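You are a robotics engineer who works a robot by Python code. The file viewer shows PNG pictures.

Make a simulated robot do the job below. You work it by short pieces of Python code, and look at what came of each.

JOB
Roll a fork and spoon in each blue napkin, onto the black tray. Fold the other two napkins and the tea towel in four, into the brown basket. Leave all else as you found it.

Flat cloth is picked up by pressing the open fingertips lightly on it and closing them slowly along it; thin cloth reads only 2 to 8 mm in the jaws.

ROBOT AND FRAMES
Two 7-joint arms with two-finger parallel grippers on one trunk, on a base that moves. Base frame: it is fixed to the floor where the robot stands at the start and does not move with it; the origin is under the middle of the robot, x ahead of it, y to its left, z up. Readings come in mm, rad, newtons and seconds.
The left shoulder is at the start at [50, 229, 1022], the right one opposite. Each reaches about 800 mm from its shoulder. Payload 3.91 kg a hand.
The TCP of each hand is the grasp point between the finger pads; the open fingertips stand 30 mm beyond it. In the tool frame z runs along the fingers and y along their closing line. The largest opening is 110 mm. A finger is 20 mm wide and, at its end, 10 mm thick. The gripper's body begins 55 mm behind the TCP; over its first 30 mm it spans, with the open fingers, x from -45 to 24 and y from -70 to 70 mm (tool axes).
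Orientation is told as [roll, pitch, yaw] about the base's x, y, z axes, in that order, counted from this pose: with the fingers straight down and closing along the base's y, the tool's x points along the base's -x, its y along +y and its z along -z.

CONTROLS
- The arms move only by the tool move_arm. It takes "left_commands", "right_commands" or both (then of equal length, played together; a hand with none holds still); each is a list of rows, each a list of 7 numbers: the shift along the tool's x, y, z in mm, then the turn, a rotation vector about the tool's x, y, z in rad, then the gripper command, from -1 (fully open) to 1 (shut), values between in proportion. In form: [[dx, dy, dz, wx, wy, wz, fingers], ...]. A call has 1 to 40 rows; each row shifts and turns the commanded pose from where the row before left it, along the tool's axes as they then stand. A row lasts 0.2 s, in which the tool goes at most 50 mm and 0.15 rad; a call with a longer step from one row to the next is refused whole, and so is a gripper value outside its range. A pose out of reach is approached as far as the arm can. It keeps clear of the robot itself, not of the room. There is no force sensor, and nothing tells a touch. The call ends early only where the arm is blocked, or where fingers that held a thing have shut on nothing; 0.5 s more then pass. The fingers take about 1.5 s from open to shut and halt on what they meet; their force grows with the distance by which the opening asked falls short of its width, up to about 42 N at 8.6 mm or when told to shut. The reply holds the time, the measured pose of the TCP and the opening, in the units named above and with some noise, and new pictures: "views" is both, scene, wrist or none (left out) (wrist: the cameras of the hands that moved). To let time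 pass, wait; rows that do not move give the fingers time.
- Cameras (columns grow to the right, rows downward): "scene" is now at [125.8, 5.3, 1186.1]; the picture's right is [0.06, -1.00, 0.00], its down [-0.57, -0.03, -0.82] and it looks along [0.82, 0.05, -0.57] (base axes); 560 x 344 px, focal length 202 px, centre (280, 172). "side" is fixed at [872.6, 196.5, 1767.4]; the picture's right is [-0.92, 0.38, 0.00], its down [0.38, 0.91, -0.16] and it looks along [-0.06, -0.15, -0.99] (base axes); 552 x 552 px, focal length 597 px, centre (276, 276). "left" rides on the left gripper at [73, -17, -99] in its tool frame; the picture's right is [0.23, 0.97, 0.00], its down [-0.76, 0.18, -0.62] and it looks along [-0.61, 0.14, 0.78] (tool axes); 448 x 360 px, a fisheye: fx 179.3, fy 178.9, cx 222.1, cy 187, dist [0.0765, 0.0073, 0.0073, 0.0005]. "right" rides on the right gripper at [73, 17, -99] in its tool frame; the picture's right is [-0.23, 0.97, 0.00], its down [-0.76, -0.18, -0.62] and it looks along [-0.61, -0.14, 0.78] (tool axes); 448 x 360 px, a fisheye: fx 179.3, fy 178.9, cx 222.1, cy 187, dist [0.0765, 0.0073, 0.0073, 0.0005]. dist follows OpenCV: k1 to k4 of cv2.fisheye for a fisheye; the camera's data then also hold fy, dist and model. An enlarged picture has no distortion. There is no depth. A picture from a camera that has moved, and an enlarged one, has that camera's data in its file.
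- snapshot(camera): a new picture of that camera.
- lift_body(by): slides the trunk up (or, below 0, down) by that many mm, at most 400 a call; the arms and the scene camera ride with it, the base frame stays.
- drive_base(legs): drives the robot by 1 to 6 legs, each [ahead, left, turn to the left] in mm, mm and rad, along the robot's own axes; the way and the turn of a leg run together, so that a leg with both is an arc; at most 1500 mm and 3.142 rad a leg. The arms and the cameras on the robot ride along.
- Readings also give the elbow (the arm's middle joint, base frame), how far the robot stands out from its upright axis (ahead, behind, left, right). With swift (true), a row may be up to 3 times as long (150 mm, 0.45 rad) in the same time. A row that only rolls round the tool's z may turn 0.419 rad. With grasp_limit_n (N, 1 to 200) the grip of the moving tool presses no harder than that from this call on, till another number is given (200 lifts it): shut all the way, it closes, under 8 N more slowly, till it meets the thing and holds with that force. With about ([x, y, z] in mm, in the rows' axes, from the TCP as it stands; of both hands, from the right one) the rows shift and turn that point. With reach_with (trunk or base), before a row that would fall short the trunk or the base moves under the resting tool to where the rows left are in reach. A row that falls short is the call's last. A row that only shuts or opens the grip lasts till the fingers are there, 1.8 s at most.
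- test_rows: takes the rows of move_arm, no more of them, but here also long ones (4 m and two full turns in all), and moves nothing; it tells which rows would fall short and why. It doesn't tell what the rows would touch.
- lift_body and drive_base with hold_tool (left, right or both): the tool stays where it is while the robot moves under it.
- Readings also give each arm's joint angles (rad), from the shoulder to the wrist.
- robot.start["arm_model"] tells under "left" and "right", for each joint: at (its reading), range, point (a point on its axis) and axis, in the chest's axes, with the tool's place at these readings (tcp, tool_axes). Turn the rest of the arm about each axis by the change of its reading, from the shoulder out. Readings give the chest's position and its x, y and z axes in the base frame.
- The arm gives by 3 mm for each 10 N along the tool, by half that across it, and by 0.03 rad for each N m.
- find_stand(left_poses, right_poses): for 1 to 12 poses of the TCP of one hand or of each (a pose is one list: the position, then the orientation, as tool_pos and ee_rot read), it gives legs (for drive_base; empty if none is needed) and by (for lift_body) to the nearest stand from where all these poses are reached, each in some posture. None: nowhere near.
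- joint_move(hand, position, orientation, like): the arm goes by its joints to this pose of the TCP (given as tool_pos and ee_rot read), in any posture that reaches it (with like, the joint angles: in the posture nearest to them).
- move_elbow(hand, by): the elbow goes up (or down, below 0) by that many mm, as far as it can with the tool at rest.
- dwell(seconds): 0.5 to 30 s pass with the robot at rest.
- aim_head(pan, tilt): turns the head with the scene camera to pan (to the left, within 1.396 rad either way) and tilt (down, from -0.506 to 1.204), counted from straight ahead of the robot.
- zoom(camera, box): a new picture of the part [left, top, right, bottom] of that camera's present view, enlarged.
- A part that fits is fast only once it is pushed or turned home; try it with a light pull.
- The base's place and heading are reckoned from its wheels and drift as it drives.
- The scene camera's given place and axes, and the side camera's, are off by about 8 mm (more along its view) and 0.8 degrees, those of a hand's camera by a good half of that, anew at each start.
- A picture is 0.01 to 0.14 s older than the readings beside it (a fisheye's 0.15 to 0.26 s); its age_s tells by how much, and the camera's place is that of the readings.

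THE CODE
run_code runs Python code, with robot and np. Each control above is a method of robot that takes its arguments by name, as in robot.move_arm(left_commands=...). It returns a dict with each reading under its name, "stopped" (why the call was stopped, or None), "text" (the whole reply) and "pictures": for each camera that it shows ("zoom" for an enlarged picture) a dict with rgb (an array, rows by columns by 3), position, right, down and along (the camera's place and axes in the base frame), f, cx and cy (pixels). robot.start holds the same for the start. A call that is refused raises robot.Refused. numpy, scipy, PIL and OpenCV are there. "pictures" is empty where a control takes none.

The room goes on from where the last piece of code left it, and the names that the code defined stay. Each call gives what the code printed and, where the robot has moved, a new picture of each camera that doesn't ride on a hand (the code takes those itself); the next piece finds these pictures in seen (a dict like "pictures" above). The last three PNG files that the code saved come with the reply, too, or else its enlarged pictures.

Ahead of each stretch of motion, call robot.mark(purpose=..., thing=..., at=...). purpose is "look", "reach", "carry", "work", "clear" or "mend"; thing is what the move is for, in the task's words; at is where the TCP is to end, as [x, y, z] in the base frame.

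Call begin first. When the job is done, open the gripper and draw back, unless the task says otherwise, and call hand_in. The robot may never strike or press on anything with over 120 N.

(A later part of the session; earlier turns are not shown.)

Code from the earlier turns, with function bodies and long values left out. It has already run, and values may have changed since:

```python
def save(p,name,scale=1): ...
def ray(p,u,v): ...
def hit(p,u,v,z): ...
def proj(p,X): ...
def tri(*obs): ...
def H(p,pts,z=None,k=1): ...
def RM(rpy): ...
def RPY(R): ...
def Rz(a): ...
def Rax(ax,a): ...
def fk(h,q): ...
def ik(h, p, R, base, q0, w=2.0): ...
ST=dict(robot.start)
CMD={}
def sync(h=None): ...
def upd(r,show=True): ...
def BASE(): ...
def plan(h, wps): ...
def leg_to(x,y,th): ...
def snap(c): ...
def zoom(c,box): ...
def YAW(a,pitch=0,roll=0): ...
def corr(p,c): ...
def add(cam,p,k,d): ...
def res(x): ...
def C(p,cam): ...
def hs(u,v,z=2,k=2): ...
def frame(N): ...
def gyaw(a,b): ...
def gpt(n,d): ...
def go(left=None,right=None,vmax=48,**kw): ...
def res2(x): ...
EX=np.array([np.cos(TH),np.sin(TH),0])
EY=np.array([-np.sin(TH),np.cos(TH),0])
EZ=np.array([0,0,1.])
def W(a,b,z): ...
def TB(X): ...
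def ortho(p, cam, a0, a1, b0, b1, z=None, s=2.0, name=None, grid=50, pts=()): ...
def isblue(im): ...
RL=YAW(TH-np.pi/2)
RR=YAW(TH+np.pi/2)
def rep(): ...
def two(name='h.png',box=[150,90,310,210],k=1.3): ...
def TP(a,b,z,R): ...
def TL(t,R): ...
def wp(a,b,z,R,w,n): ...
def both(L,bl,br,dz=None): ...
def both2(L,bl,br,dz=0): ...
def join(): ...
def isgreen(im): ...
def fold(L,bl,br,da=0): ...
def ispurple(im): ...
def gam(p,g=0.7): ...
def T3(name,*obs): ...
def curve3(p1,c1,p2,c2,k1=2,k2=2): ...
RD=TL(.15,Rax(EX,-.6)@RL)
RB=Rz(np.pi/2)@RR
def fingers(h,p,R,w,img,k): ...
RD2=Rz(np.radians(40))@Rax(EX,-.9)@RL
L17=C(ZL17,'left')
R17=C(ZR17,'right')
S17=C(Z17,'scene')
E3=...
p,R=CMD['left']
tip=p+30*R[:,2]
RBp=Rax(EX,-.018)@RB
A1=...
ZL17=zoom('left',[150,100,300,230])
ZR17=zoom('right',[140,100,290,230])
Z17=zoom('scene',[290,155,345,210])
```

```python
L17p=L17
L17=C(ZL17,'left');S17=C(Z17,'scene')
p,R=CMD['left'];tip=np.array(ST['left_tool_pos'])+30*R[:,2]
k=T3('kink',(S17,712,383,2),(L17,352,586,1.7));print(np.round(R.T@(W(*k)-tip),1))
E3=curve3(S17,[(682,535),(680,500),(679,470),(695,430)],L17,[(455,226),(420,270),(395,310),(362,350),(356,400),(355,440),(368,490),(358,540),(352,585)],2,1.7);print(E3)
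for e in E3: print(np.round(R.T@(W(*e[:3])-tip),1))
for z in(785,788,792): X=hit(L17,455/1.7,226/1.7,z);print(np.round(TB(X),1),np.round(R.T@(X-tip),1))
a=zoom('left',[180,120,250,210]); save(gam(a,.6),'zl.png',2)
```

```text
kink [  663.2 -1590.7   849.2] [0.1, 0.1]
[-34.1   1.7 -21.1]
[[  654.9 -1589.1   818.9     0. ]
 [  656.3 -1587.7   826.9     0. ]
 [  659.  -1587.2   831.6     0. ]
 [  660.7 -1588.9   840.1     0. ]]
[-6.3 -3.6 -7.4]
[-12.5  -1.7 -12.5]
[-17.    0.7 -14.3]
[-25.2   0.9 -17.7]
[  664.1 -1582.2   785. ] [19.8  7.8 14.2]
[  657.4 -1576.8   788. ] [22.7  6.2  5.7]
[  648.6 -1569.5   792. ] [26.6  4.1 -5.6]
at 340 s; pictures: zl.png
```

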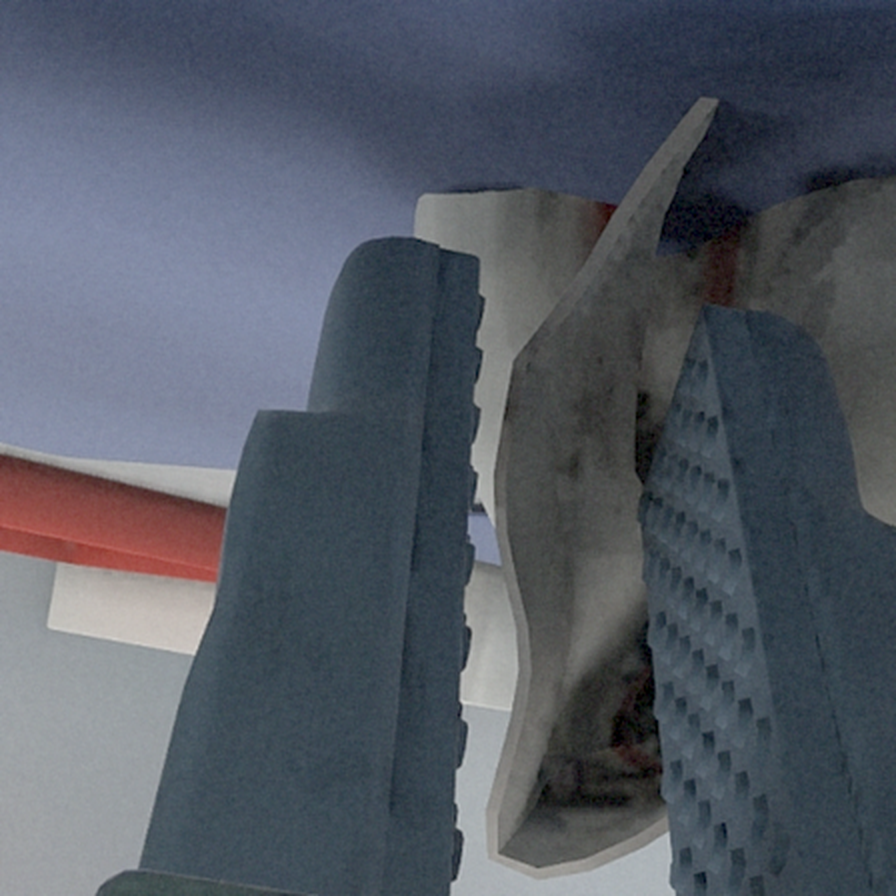

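```python
p,R=CMD['left']; pg=p+R@np.array([1.5,2,5.])
robot.mark(purpose='carry',thing='tea towel',at=[float(x) for x in pg+np.array([0,0,50])])
r=go(left=[(pg,R,14,2),(pg,R,0,4),(pg,R,0,1)],right=[(None,None,0,2),(None,None,0,4),wp(836,-1428,786,RB,0,1)],show=False); rep()
if ST['left_grip_width']>0.8:
    r=go(left=[(pg+np.array([0,0,60])-10*EX,R,0,5)],right=[wp(830,-1440,850,RB,0,5)],show=False); rep()
ZL17=zoom('left',[120,70,330,250]); ZR17=zoom('right',[120,70,330,250])
save({'rgb':np.hstack([gam(ZL17)['rgb'],gam(ZR17)['rgb']])},'h.png',1.7)
Z17=zoom('scene',[220,110,370,230]); save(gam(Z17,.85),'zs.png',2)
```

```text
left [  648.   -1570.49   823.9 ] cmd [  647.34 -1571.5    824.37] w 1.7
right [  835.6  -1428.05   816.1 ] cmd [  836. -1428.   816.] w 2.4
left [  638.22 -1571.14   884.  ] cmd [  637.34 -1571.5    884.37] w 1.7
right [  829.72 -1440.1    880.5 ] cmd [  830. -1440.   880.] w 2.4
at 344 s; pictures: scene, side, h.png, zs.png
```

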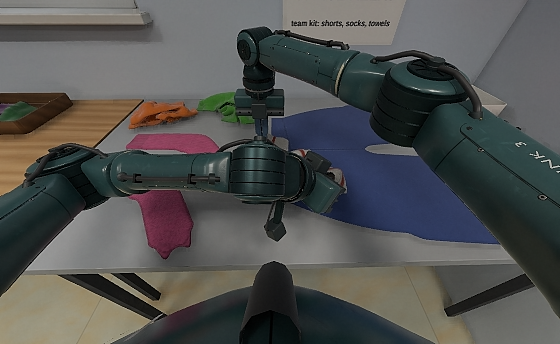

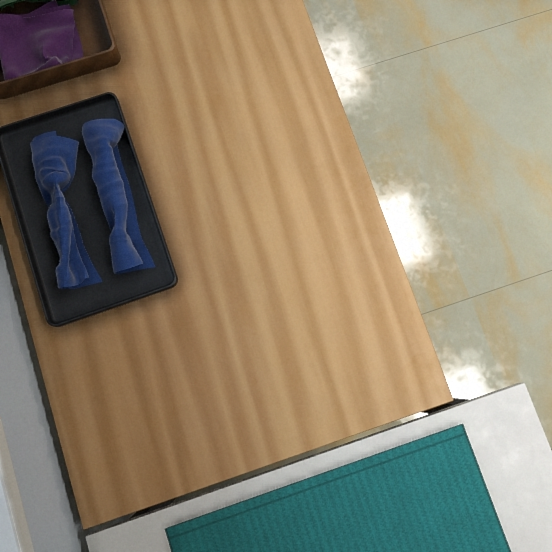

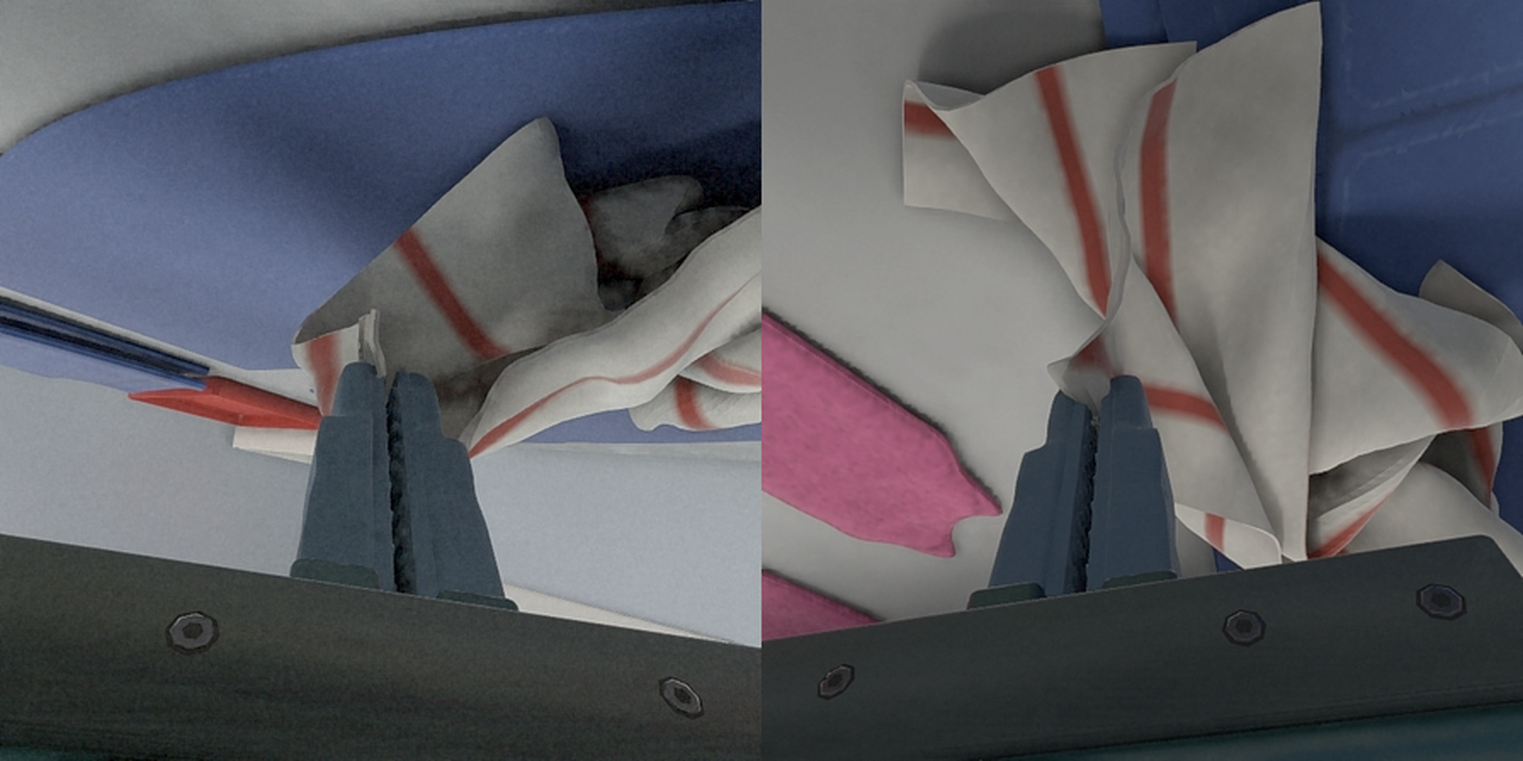

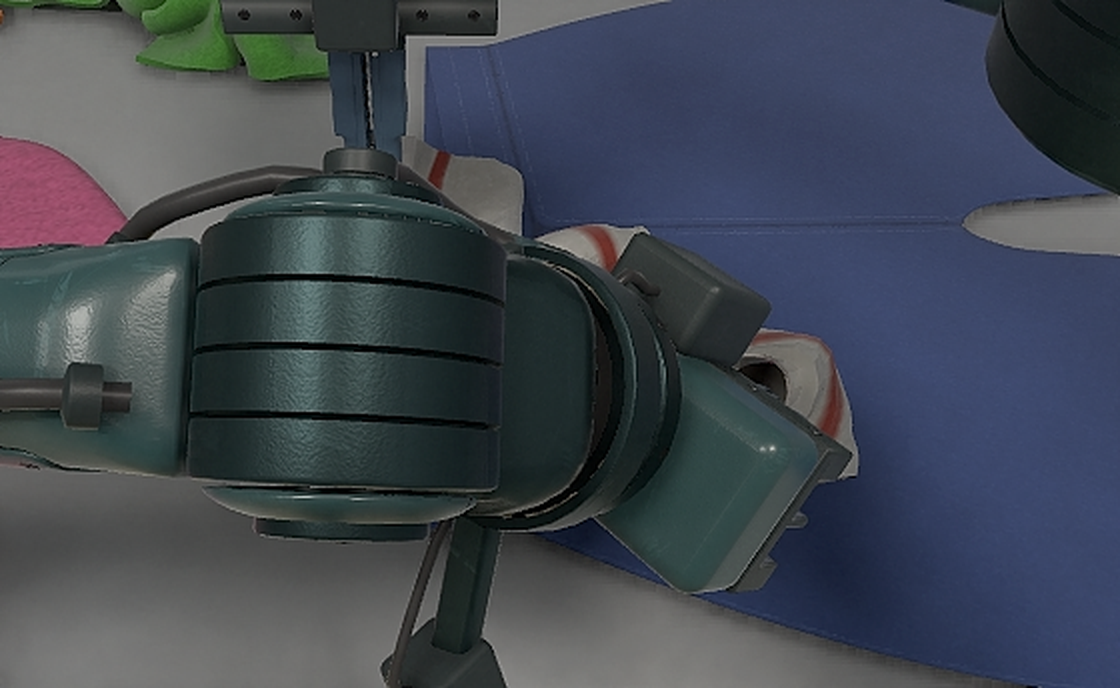

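```python
robot.mark(purpose='work',thing='tea towel',at=[float(x) for x in W(700,-1315,1190)])
r=robot.lift_body(by=240); upd(r,False); sync(); rep()
Ra=Rz(np.radians(26))@Rax(EX,-.6)@RL; Rb_=Rz(np.radians(10))@Rax(EX,-.25)@RL
A1=dict(left=[wp(630,-1500,1130,Ra,0,5),wp(660,-1385,1150,Rb_,0,5),wp(700,-1315,1160,RL,0,4)],right=[wp(830,-1550,1125,Rz(np.radians(58))@RR,0,5),wp(765,-1630,1150,Rz(np.radians(24))@RR,0,5),wp(700,-1645,1160,RR,0,4)])
r=go(**A1,test=True)
if 'every row is in reach' in r['text']: r=go(**A1)
SC18=snap('scene'); save(SC18,'s.png',2)
save({'rgb':np.hstack([snap('left')['rgb'],snap('right')['rgb']])},'h.png',1.7)
```

```text
left [  638.3  -1570.93  1122.6 ] cmd [  638.3  -1570.93  1122.6 ] w 1.7
right [  829.87 -1440.69  1118.7 ] cmd [  829.87 -1440.69  1118.7 ] w 2.4
left_commands 14 max step 25.1 0.089
right_commands 14 max step 26.0 0.119
every row is in reach
t 352.3 stopped None base [130.3, -1496.5, -0.08] chest z 1263.3
  left [581.8, -1370.9, 1192.2] [-0.002, -0.002, -1.658] w 1.7 err [-1.98 -0.34  2.2 ] elbow [459.1, -1107.0, 1305.8] q [ 1.73  0.7  -1.4   1.79  1.76 -1.81 -0.46]
  right [555.5, -1698.8, 1189.9] [0.0, 0.0, 1.49] w 2.4 err [ 0.23  0.52 -0.1 ] elbow [376.9, -1938.1, 1343.0] q [ 1.91  0.73 -1.63  1.8   1.85 -1.68 -0.5 ]
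at 354 s; pictures: scene, side, s.png, h.png
```

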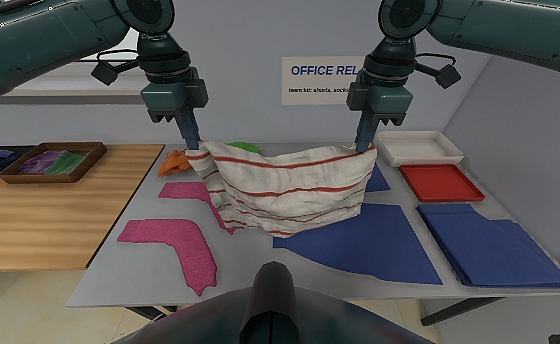

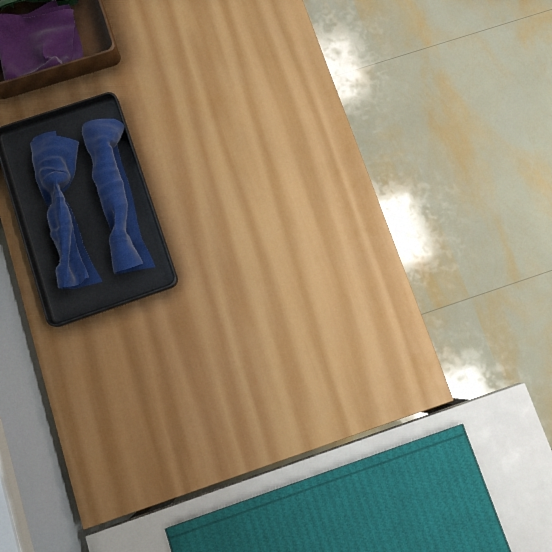

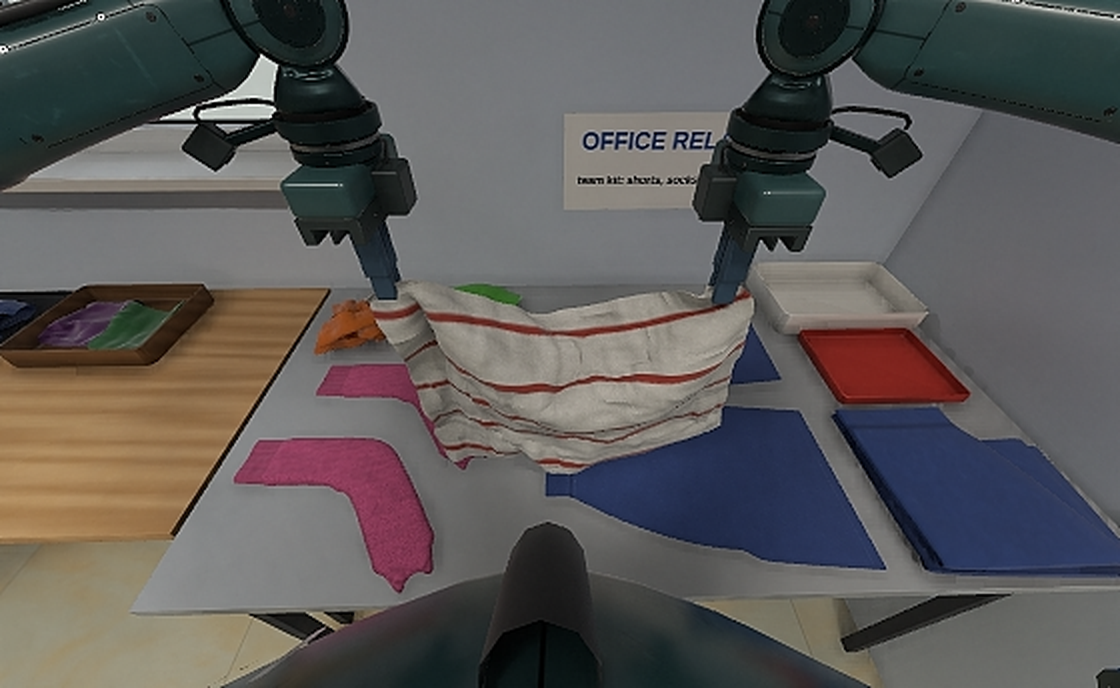

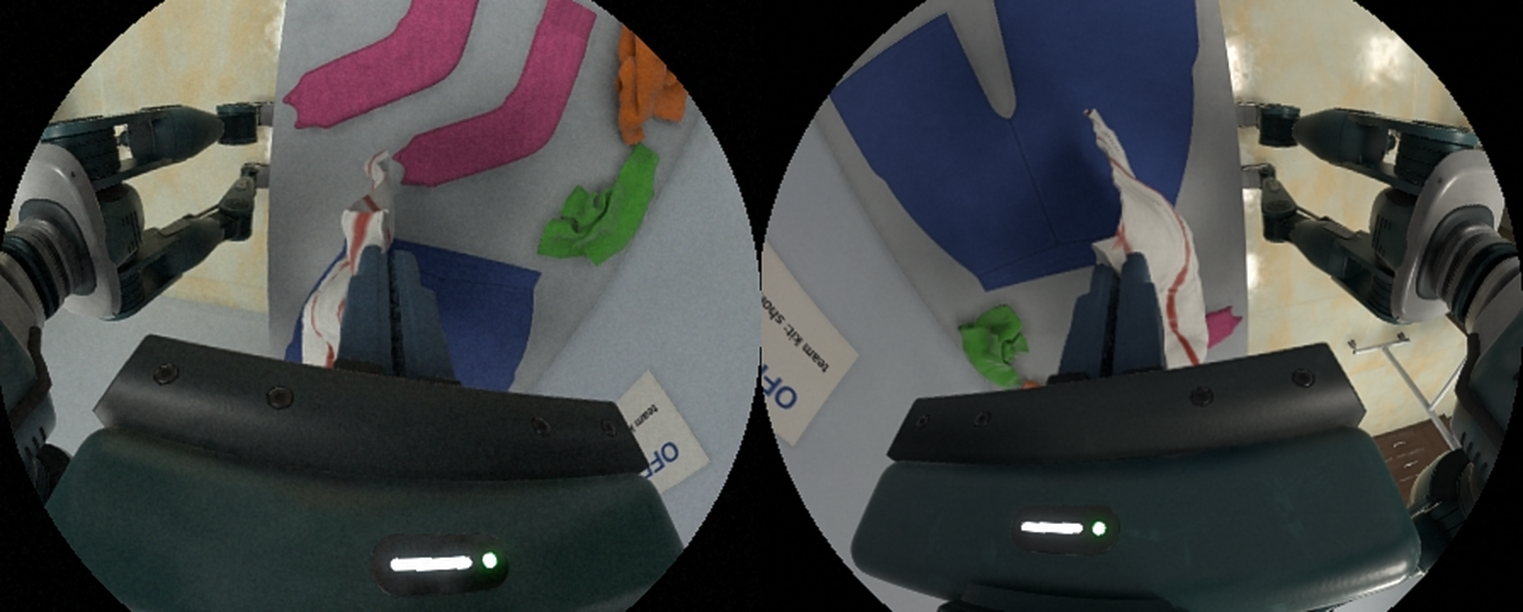

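```python
Z18=zoom('scene',[175,125,390,250]); save(gam(Z18,.9),'zs.png',2.6)
ZL18=zoom('left',[150,70,290,230]); ZR18=zoom('right',[150,50,300,230])
save({'rgb':np.hstack([gam(ZL18,.9)['rgb'],gam(ZR18,.9)['rgb']])},'h.png',1.7)
rep()
```

```text
left [  698.06 -1315.51  1192.2 ] cmd [  700. -1315.  1190.] w 1.7
right [  700.19 -1644.46  1189.9 ] cmd [  700. -1645.  1190.] w 2.4
at 357 s; pictures: zs.png, h.png
```

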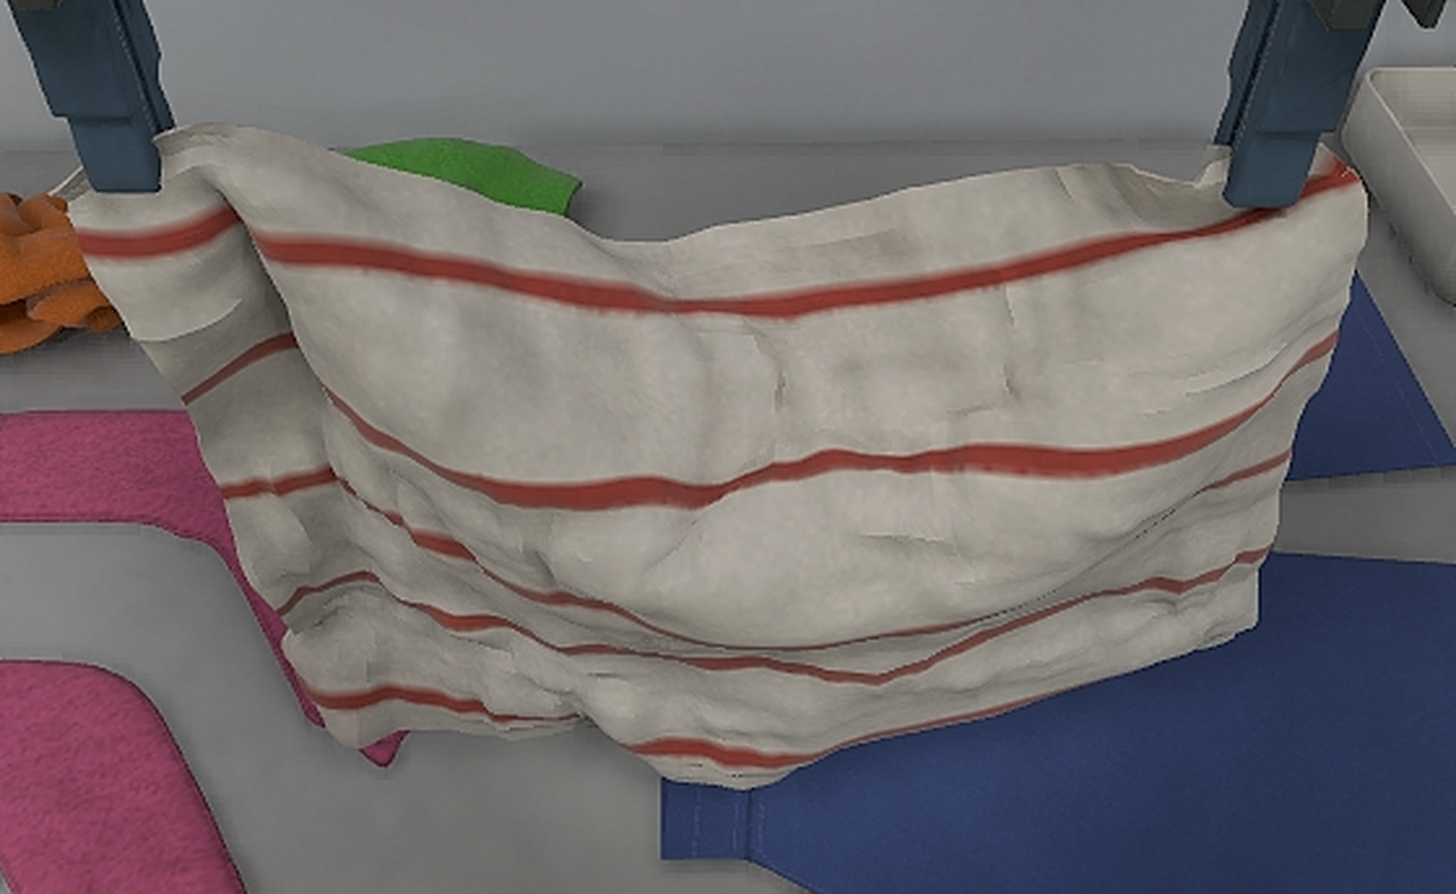

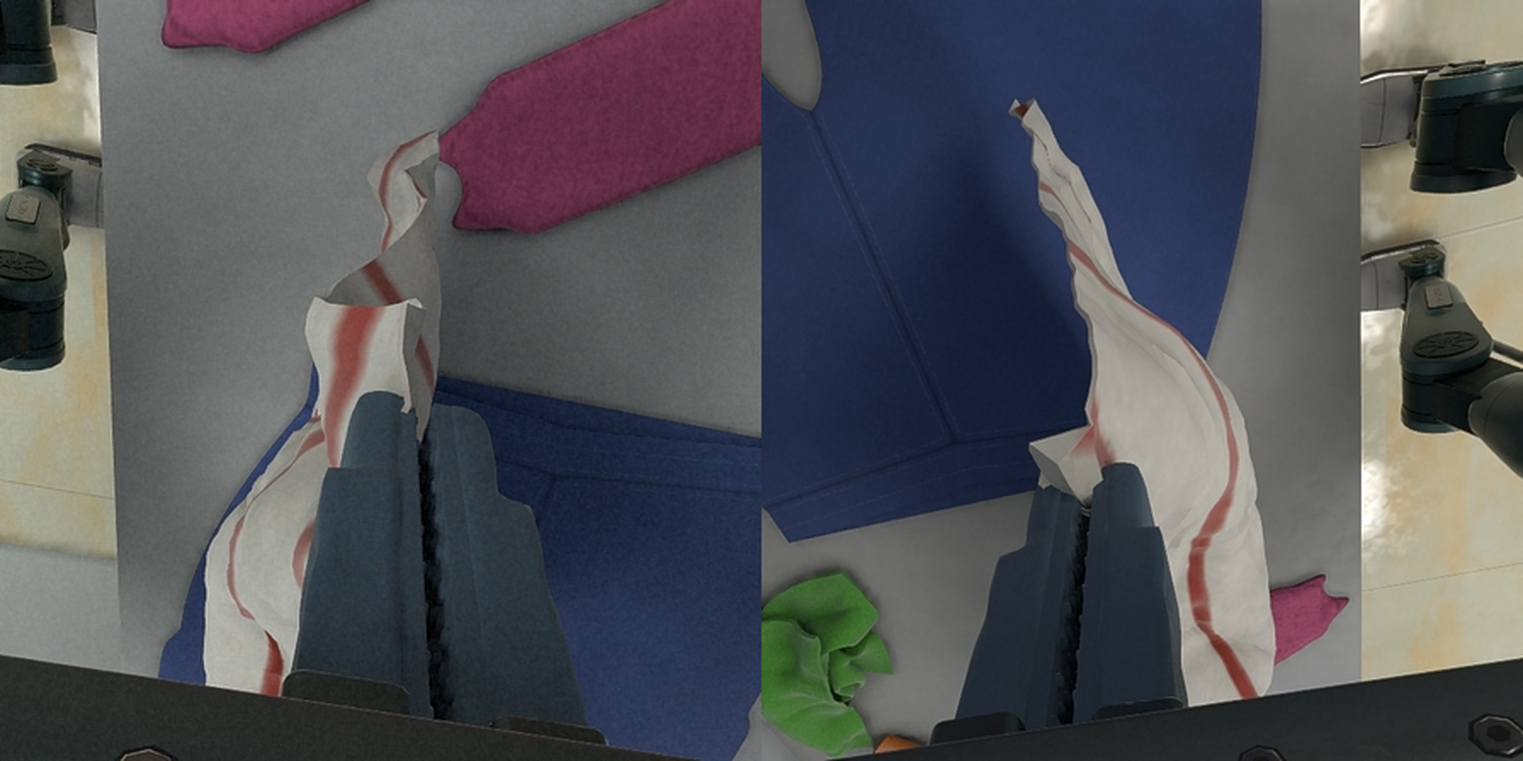

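```python
S18=C(Z18,'scene');L18=C(ZL18,'left');R18=C(ZR18,'right')
o=761.6
T3('BR',(S18,1257,627,2.6),(R18,1035-o,100,1.7));T3('BR',(S18,1257,627,2.6),(R18,1010-o,108,1.7))
T3('BL',(S18,355,748,2.6),(L18,437,131,1.7));T3('BL',(S18,330,738,2.6),(L18,437,131,1.7))
T3('L s1',(S18,80,243,2.6),(L18,355,304,1.7));T3('L s2',(S18,185,402,2.6),(L18,368,265,1.7));T3('L s3',(S18,222,491,2.6),(L18,384,250,1.7))
T3('D',(S18,50,196,2.6),(L18,422,305,1.7))
def hita(p,u,v,a):
    o_,d=ray(p,u,v);return TB(o_+d*(a-o_@EX)/(d@EX))
for n,(u,v) in dict(h0=(160,140),h1=(230,125),h2=(340,152),h3=(560,215),h4=(620,240),h5=(800,212),h6=(1060,165),h7=(1200,180),s1=(1345,170),s2=(1335,340),s3=(1288,457),s4=(1270,553),BR=(1257,627),mid=(745,790),BL=(355,748),l5=(310,697),l4=(280,612)).items(): print(n,np.round(hita(S18,u/2.6,v/2.6,697)))
print(curve3(S18,[(340,152),(560,215),(620,240),(800,212),(1060,165)],R18,[(1200-o,690),(1170-o,600),(1160-o,530)],2.6,1.7))
```

```text
BR [  722.  -1724.4   900.6] [1.2, 1.2]
BR [  733.7 -1727.3   888.1] [5.6, 5.6]
BL [  719.6 -1311.6   799.2] [1.5, 1.5]
BL [  715.9 -1306.6   819. ] [1.7, 1.7]
L s1 [  684.6 -1298.5  1146.7] [2.3, 2.3]
L s2 [  687.3 -1310.9  1077.2] [1.5, 1.5]
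L s3 [  690.  -1314.9  1032.6] [2.6, 2.6]
D [  694.6 -1291.2  1157.5] [0.7, 0.7]
h0 [  697. -1328.  1176.]
h1 [  697. -1350.  1181.]
h2 [  697. -1379.  1172.]
h3 [  697. -1440.  1149.]
h4 [  697. -1458.  1140.]
h5 [  697. -1512.  1150.]
h6 [  697. -1586.  1168.]
h7 [  697. -1628.  1162.]
s1 [  697. -1670.  1166.]
s2 [  697. -1688.  1098.]
s3 [  697. -1690.  1040.]
s4 [  697. -1700.   985.]
BR [  697. -1708.   936.]
mid [  697. -1502.   802.]
BL [  697. -1324.   841.]
l5 [  697. -1313.   884.]
l4 [  697. -1313.   947.]
[[  713.2 -1410.   1095.6    69.1]
 [  708.  -1459.4  1099.4    39.6]
 [  704.7 -1473.3  1100.4    30.7]
 [  697.  -1522.8  1130.5    18.6]
 [  686.  -1585.8  1171.4     4.3]]
at 357 s; pictures: none, as the robot has not moved
```

```python
robot.mark(purpose='carry',thing='tea towel',at=[float(x) for x in W(565,-320,1225)])
A1=dict(left=[wp(680,-1310,1190,TL(.05,RL),0,3),wp(615,-1306,1195,TL(.15,RL),0,5)],right=[wp(680,-1650,1190,TL(.05,RR),0,3),wp(615,-1653,1195,TL(.15,RR),0,5)])
r=go(**A1,test=True)
if 'every row is in reach' in r['text']: r=go(**A1)
Z19=zoom('scene',[150,120,410,290]); save(gam(Z19,.9),'zs.png',2.4)
ZL19=zoom('left',[120,60,320,240]); ZR19=zoom('right',[120,40,320,240])
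save({'rgb':np.hstack([gam(ZL19,.9)['rgb'],gam(ZR19,.9)['rgb']])},'h.png',1.7)
```

```text
left_commands 8 max step 16.9 0.02
right_commands 8 max step 16.9 0.02
every row is in reach
t 358.7 stopped None base [130.3, -1496.5, -0.08] chest z 1264.5
  left [493.9, -1354.6, 1226.2] [0.147, 0.0, -1.655] w 1.7 err [-1.51 -0.74  1.54] elbow [421.0, -1065.9, 1332.9] q [ 1.87  0.87 -1.35  2.18  1.86 -1.79 -0.21]
  right [465.6, -1699.0, 1224.9] [-0.152, -0.003, 1.487] w 2.4 err [0.17 0.56 0.24] elbow [331.0, -1972.9, 1356.8] q [ 2.02  0.9  -1.52  2.19  1.89 -1.69 -0.24]
at 360 s; pictures: scene, side, zs.png, h.png
```

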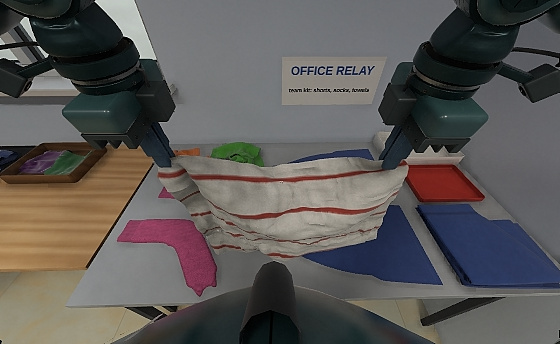

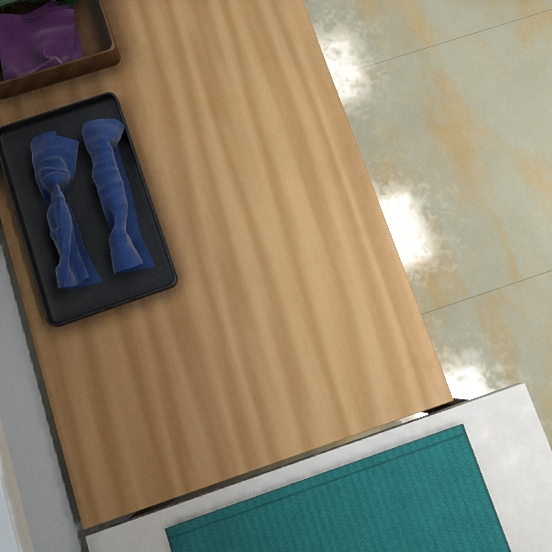

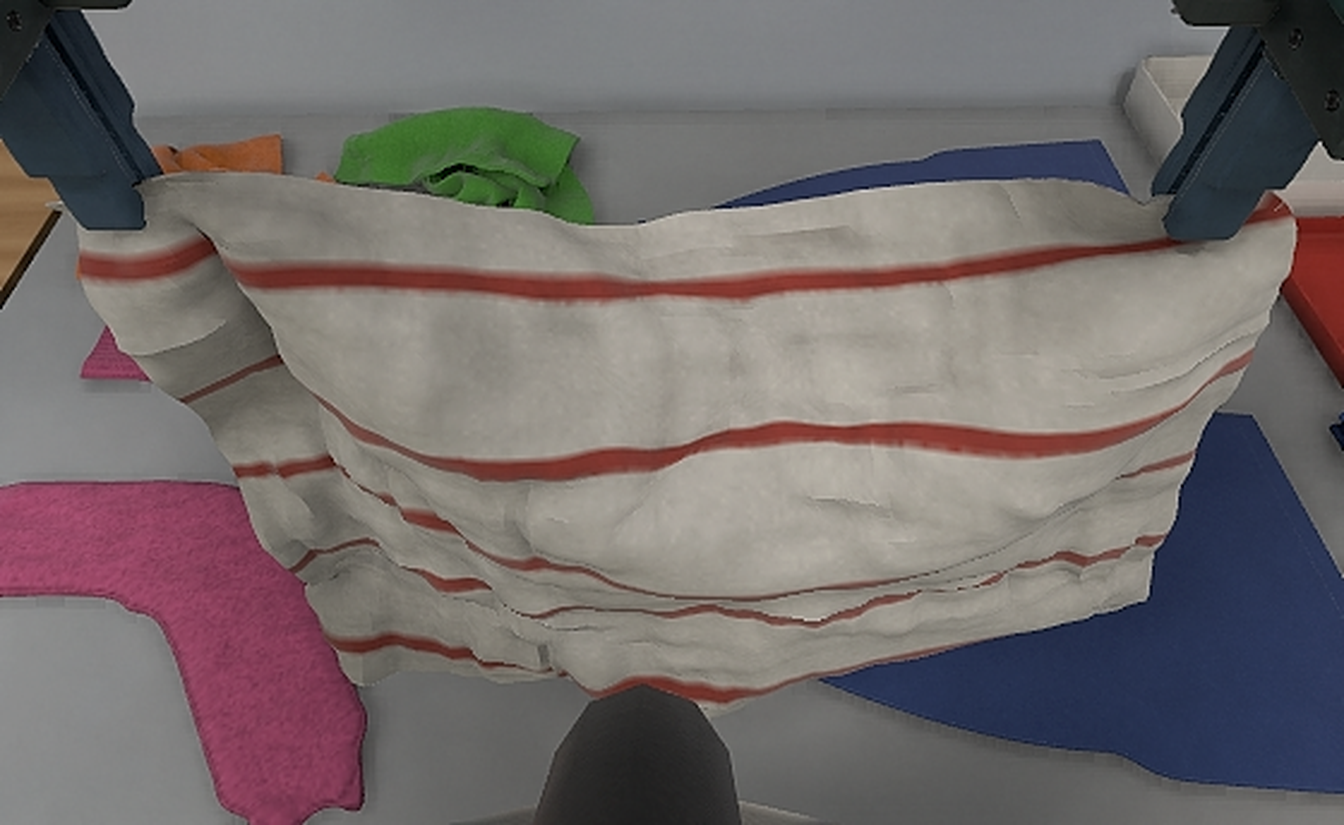

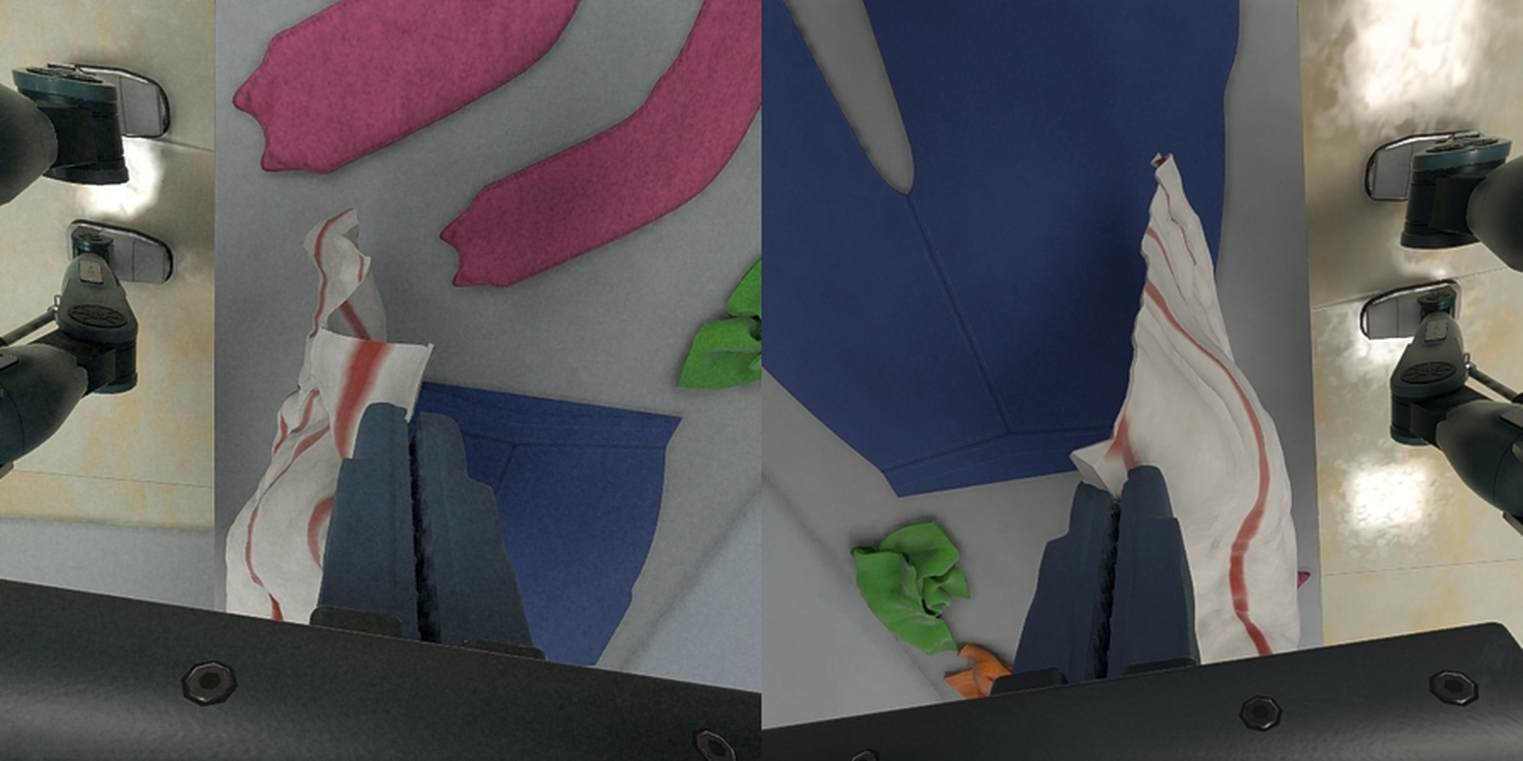

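```python
robot.mark(purpose='carry',thing='tea towel',at=[float(x) for x in W(557,53,1225)])
b0=np.array(ST['robot x, y, heading']); Rb0=Rz(-b0[2])[:2,:2]
P=[b0[:2],W(205,-1200,0)[:2],W(205,-120,0)[:2]]
legs=[[*map(float,Rb0@(P[i+1]-P[i])),0.] for i in range(2)]
r=robot.drive_base(legs=legs); upd(r,False); sync(); print(r['stopped'],ST['robot x, y, heading'],TB([*ST['robot x, y, heading'][:2],0])); rep()
r=robot.dwell(seconds=1.0); upd(r,False)
SC20=snap('scene'); SD20=snap('side'); save(SC20,'s.png',2)
ortho(SD20,'side',450,1200,-400,420,s=1.2,name='o.png',grid=50)
```

```text
None [196.2, -126.5, -0.079] [ 206.4  -109.08    0.  ]
left [ 555.83   65.36 1226.3 ] cmd [ 555.83   65.36 1226.3 ] w 1.7
right [ 558.48 -281.2  1225.  ] cmd [ 558.48 -281.2  1225.  ] w 2.4
at 374 s; pictures: scene, side, s.png, o.png
```

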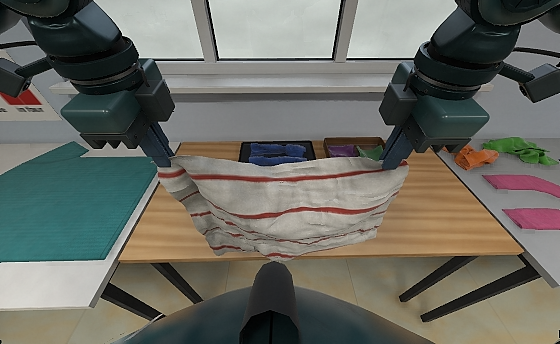

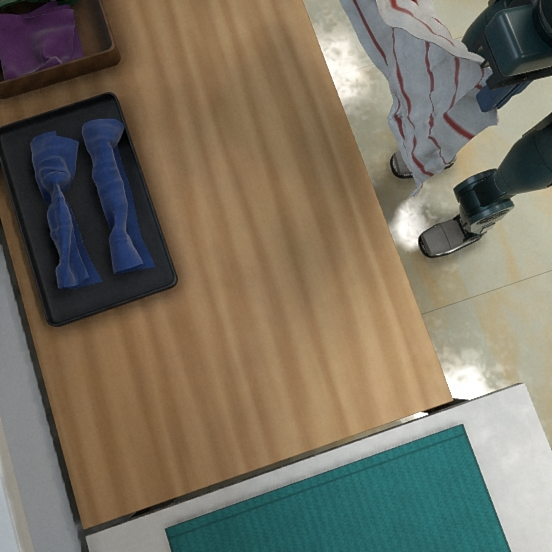

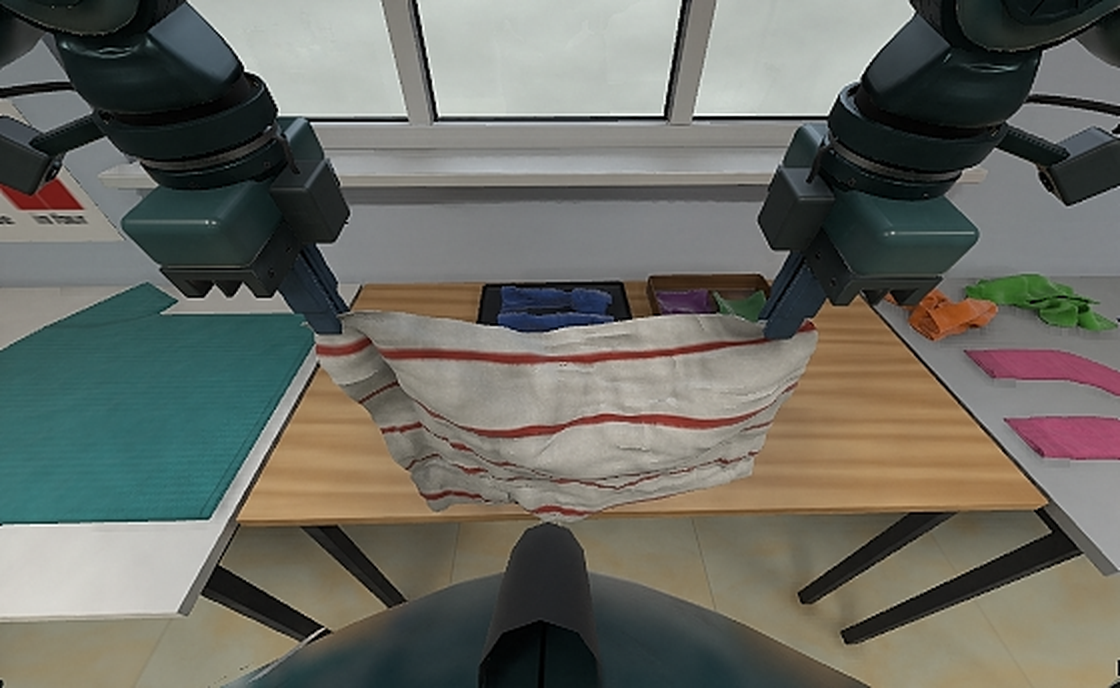

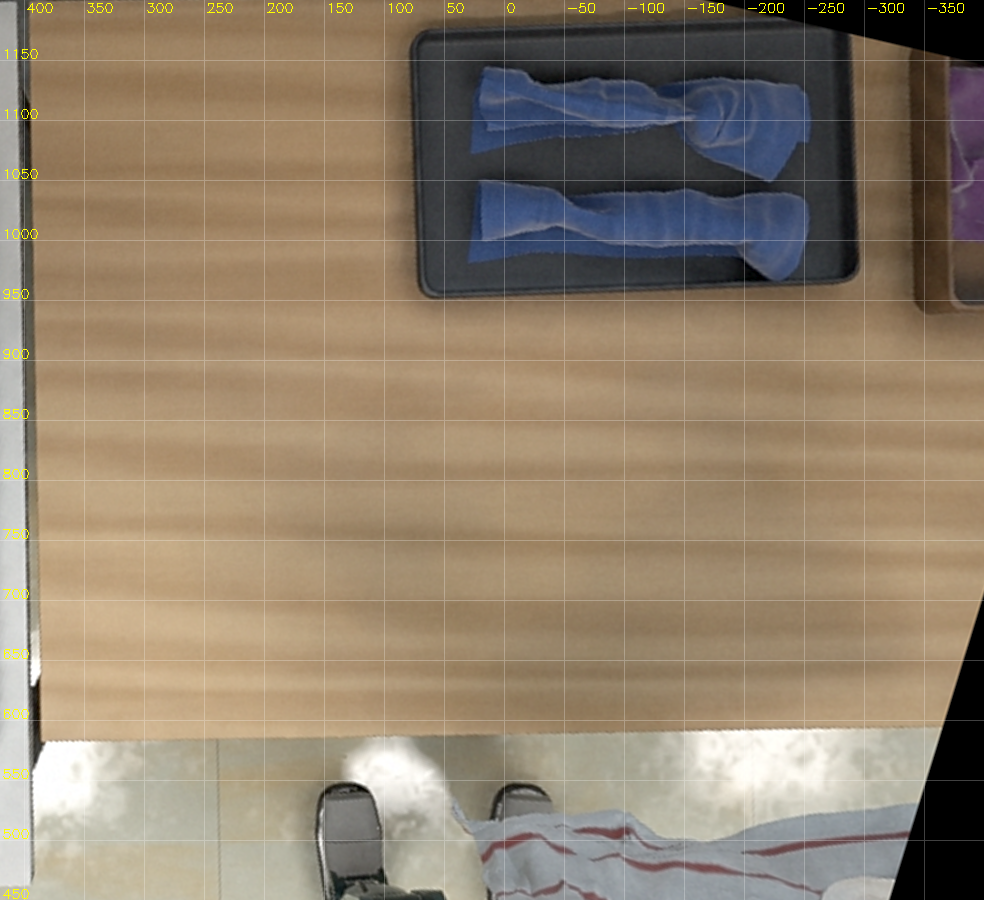

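```python
ZA=zoom('scene',[90,200,230,290]);ZB=zoom('scene',[440,190,560,280]);ZC=zoom('scene',[225,125,395,185])
ortho(ZA,'scene',520,720,150,430,z=782,s=2.5,name='o1.png',grid=20);ortho(SD20,'side',520,720,150,430,z=782,s=2.5,name='o2.png',grid=20);join()
ortho(ZC,'scene',1000,1230,-420,120,z=803,s=2.2,name='a.png',grid=20)
ZS=zoom('side',[0,60,200,350]);ortho(ZS,'side',1000,1230,-420,120,z=803,s=2.2,name='b.png',grid=20)
```

```text
at 374 s; pictures: o.png, a.png, b.png
```

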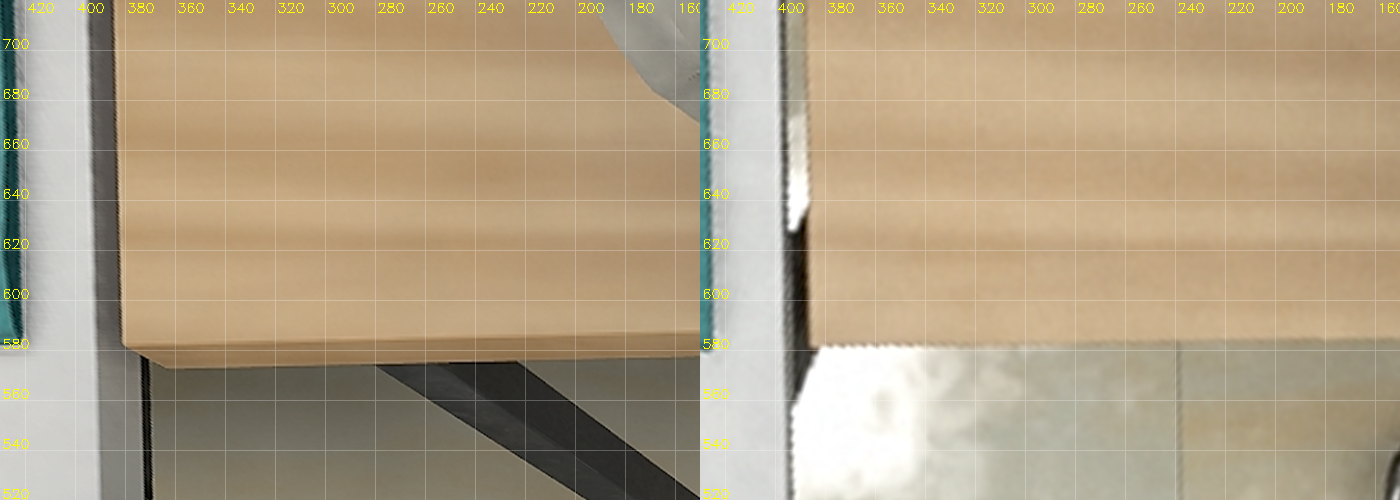

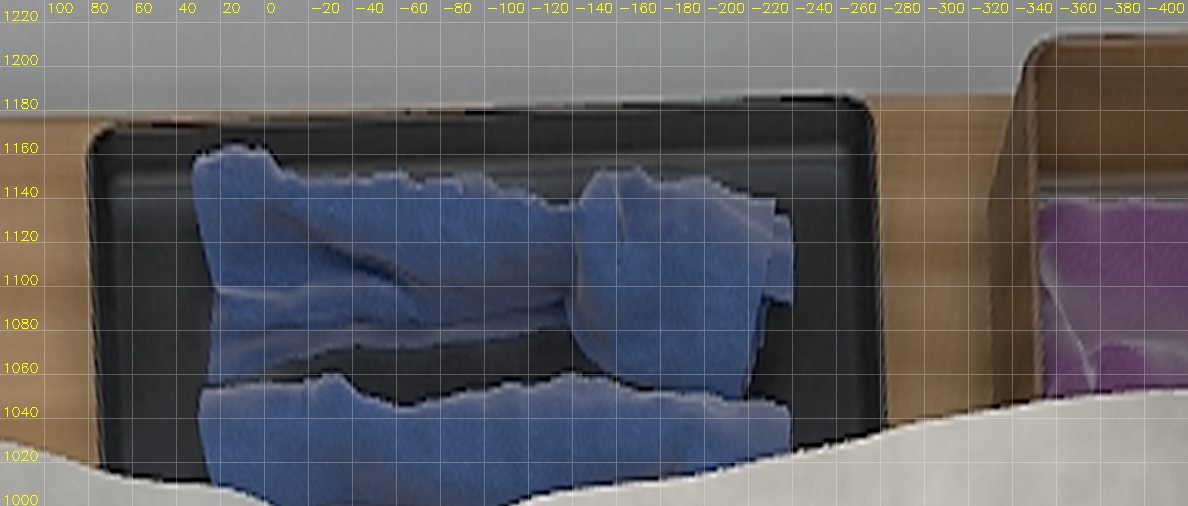

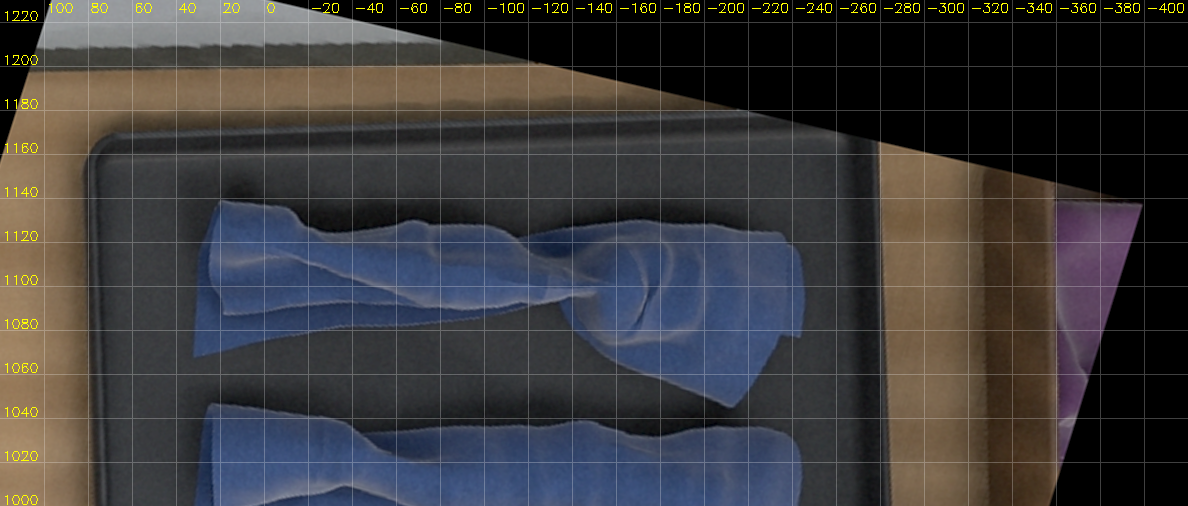

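```python
robot.mark(purpose='work',thing='tea towel',at=[float(x) for x in W(535,66,920)])
r=go(left=[wp(535,67,1130,TL(.15,RL),0,5)],right=[wp(537,-285,1130,TL(.15,RR),0,5)],show=False)
r=robot.lift_body(by=-240); upd(r,True); sync(); rep()
ZL19=zoom('left',[100,40,340,260]); ZR19=zoom('right',[100,20,340,260])
save({'rgb':np.hstack([gam(ZL19,.8)['rgb'],gam(ZR19,.8)['rgb']])},'h.png',1.7)
ZS=zoom('side',[270,0,552,250]); save(gam(ZS,.85),'sd.png',1.8)
```

```text
t 379.7 stopped None base [196.1, -126.6, -0.079] chest z 1024.9
  left [534.3, 19.9, 920.4] [0.148, 0.0, -1.656] w 1.7 err [  -0.02   -1.02 -239.26] elbow [479.0, 319.0, 1065.1] q [ 1.76  0.93 -1.42  2.37  1.72 -1.68 -0.13]
  right [505.8, -330.9, 920.1] [-0.15, 0.0, 1.49] w 2.4 err [  -0.1    -0.96 -239.56] elbow [391.0, -615.9, 1089.9] q [ 1.92  0.96 -1.59  2.38  1.75 -1.59 -0.15]
left [530.58  65.98 920.4 ] cmd [530.58  65.98 920.4 ] w 1.7
right [ 532.5  -285.97  920.1 ] cmd [ 532.5  -285.97  920.1 ] w 2.4
at 380 s; pictures: scene, side, h.png, sd.png
```

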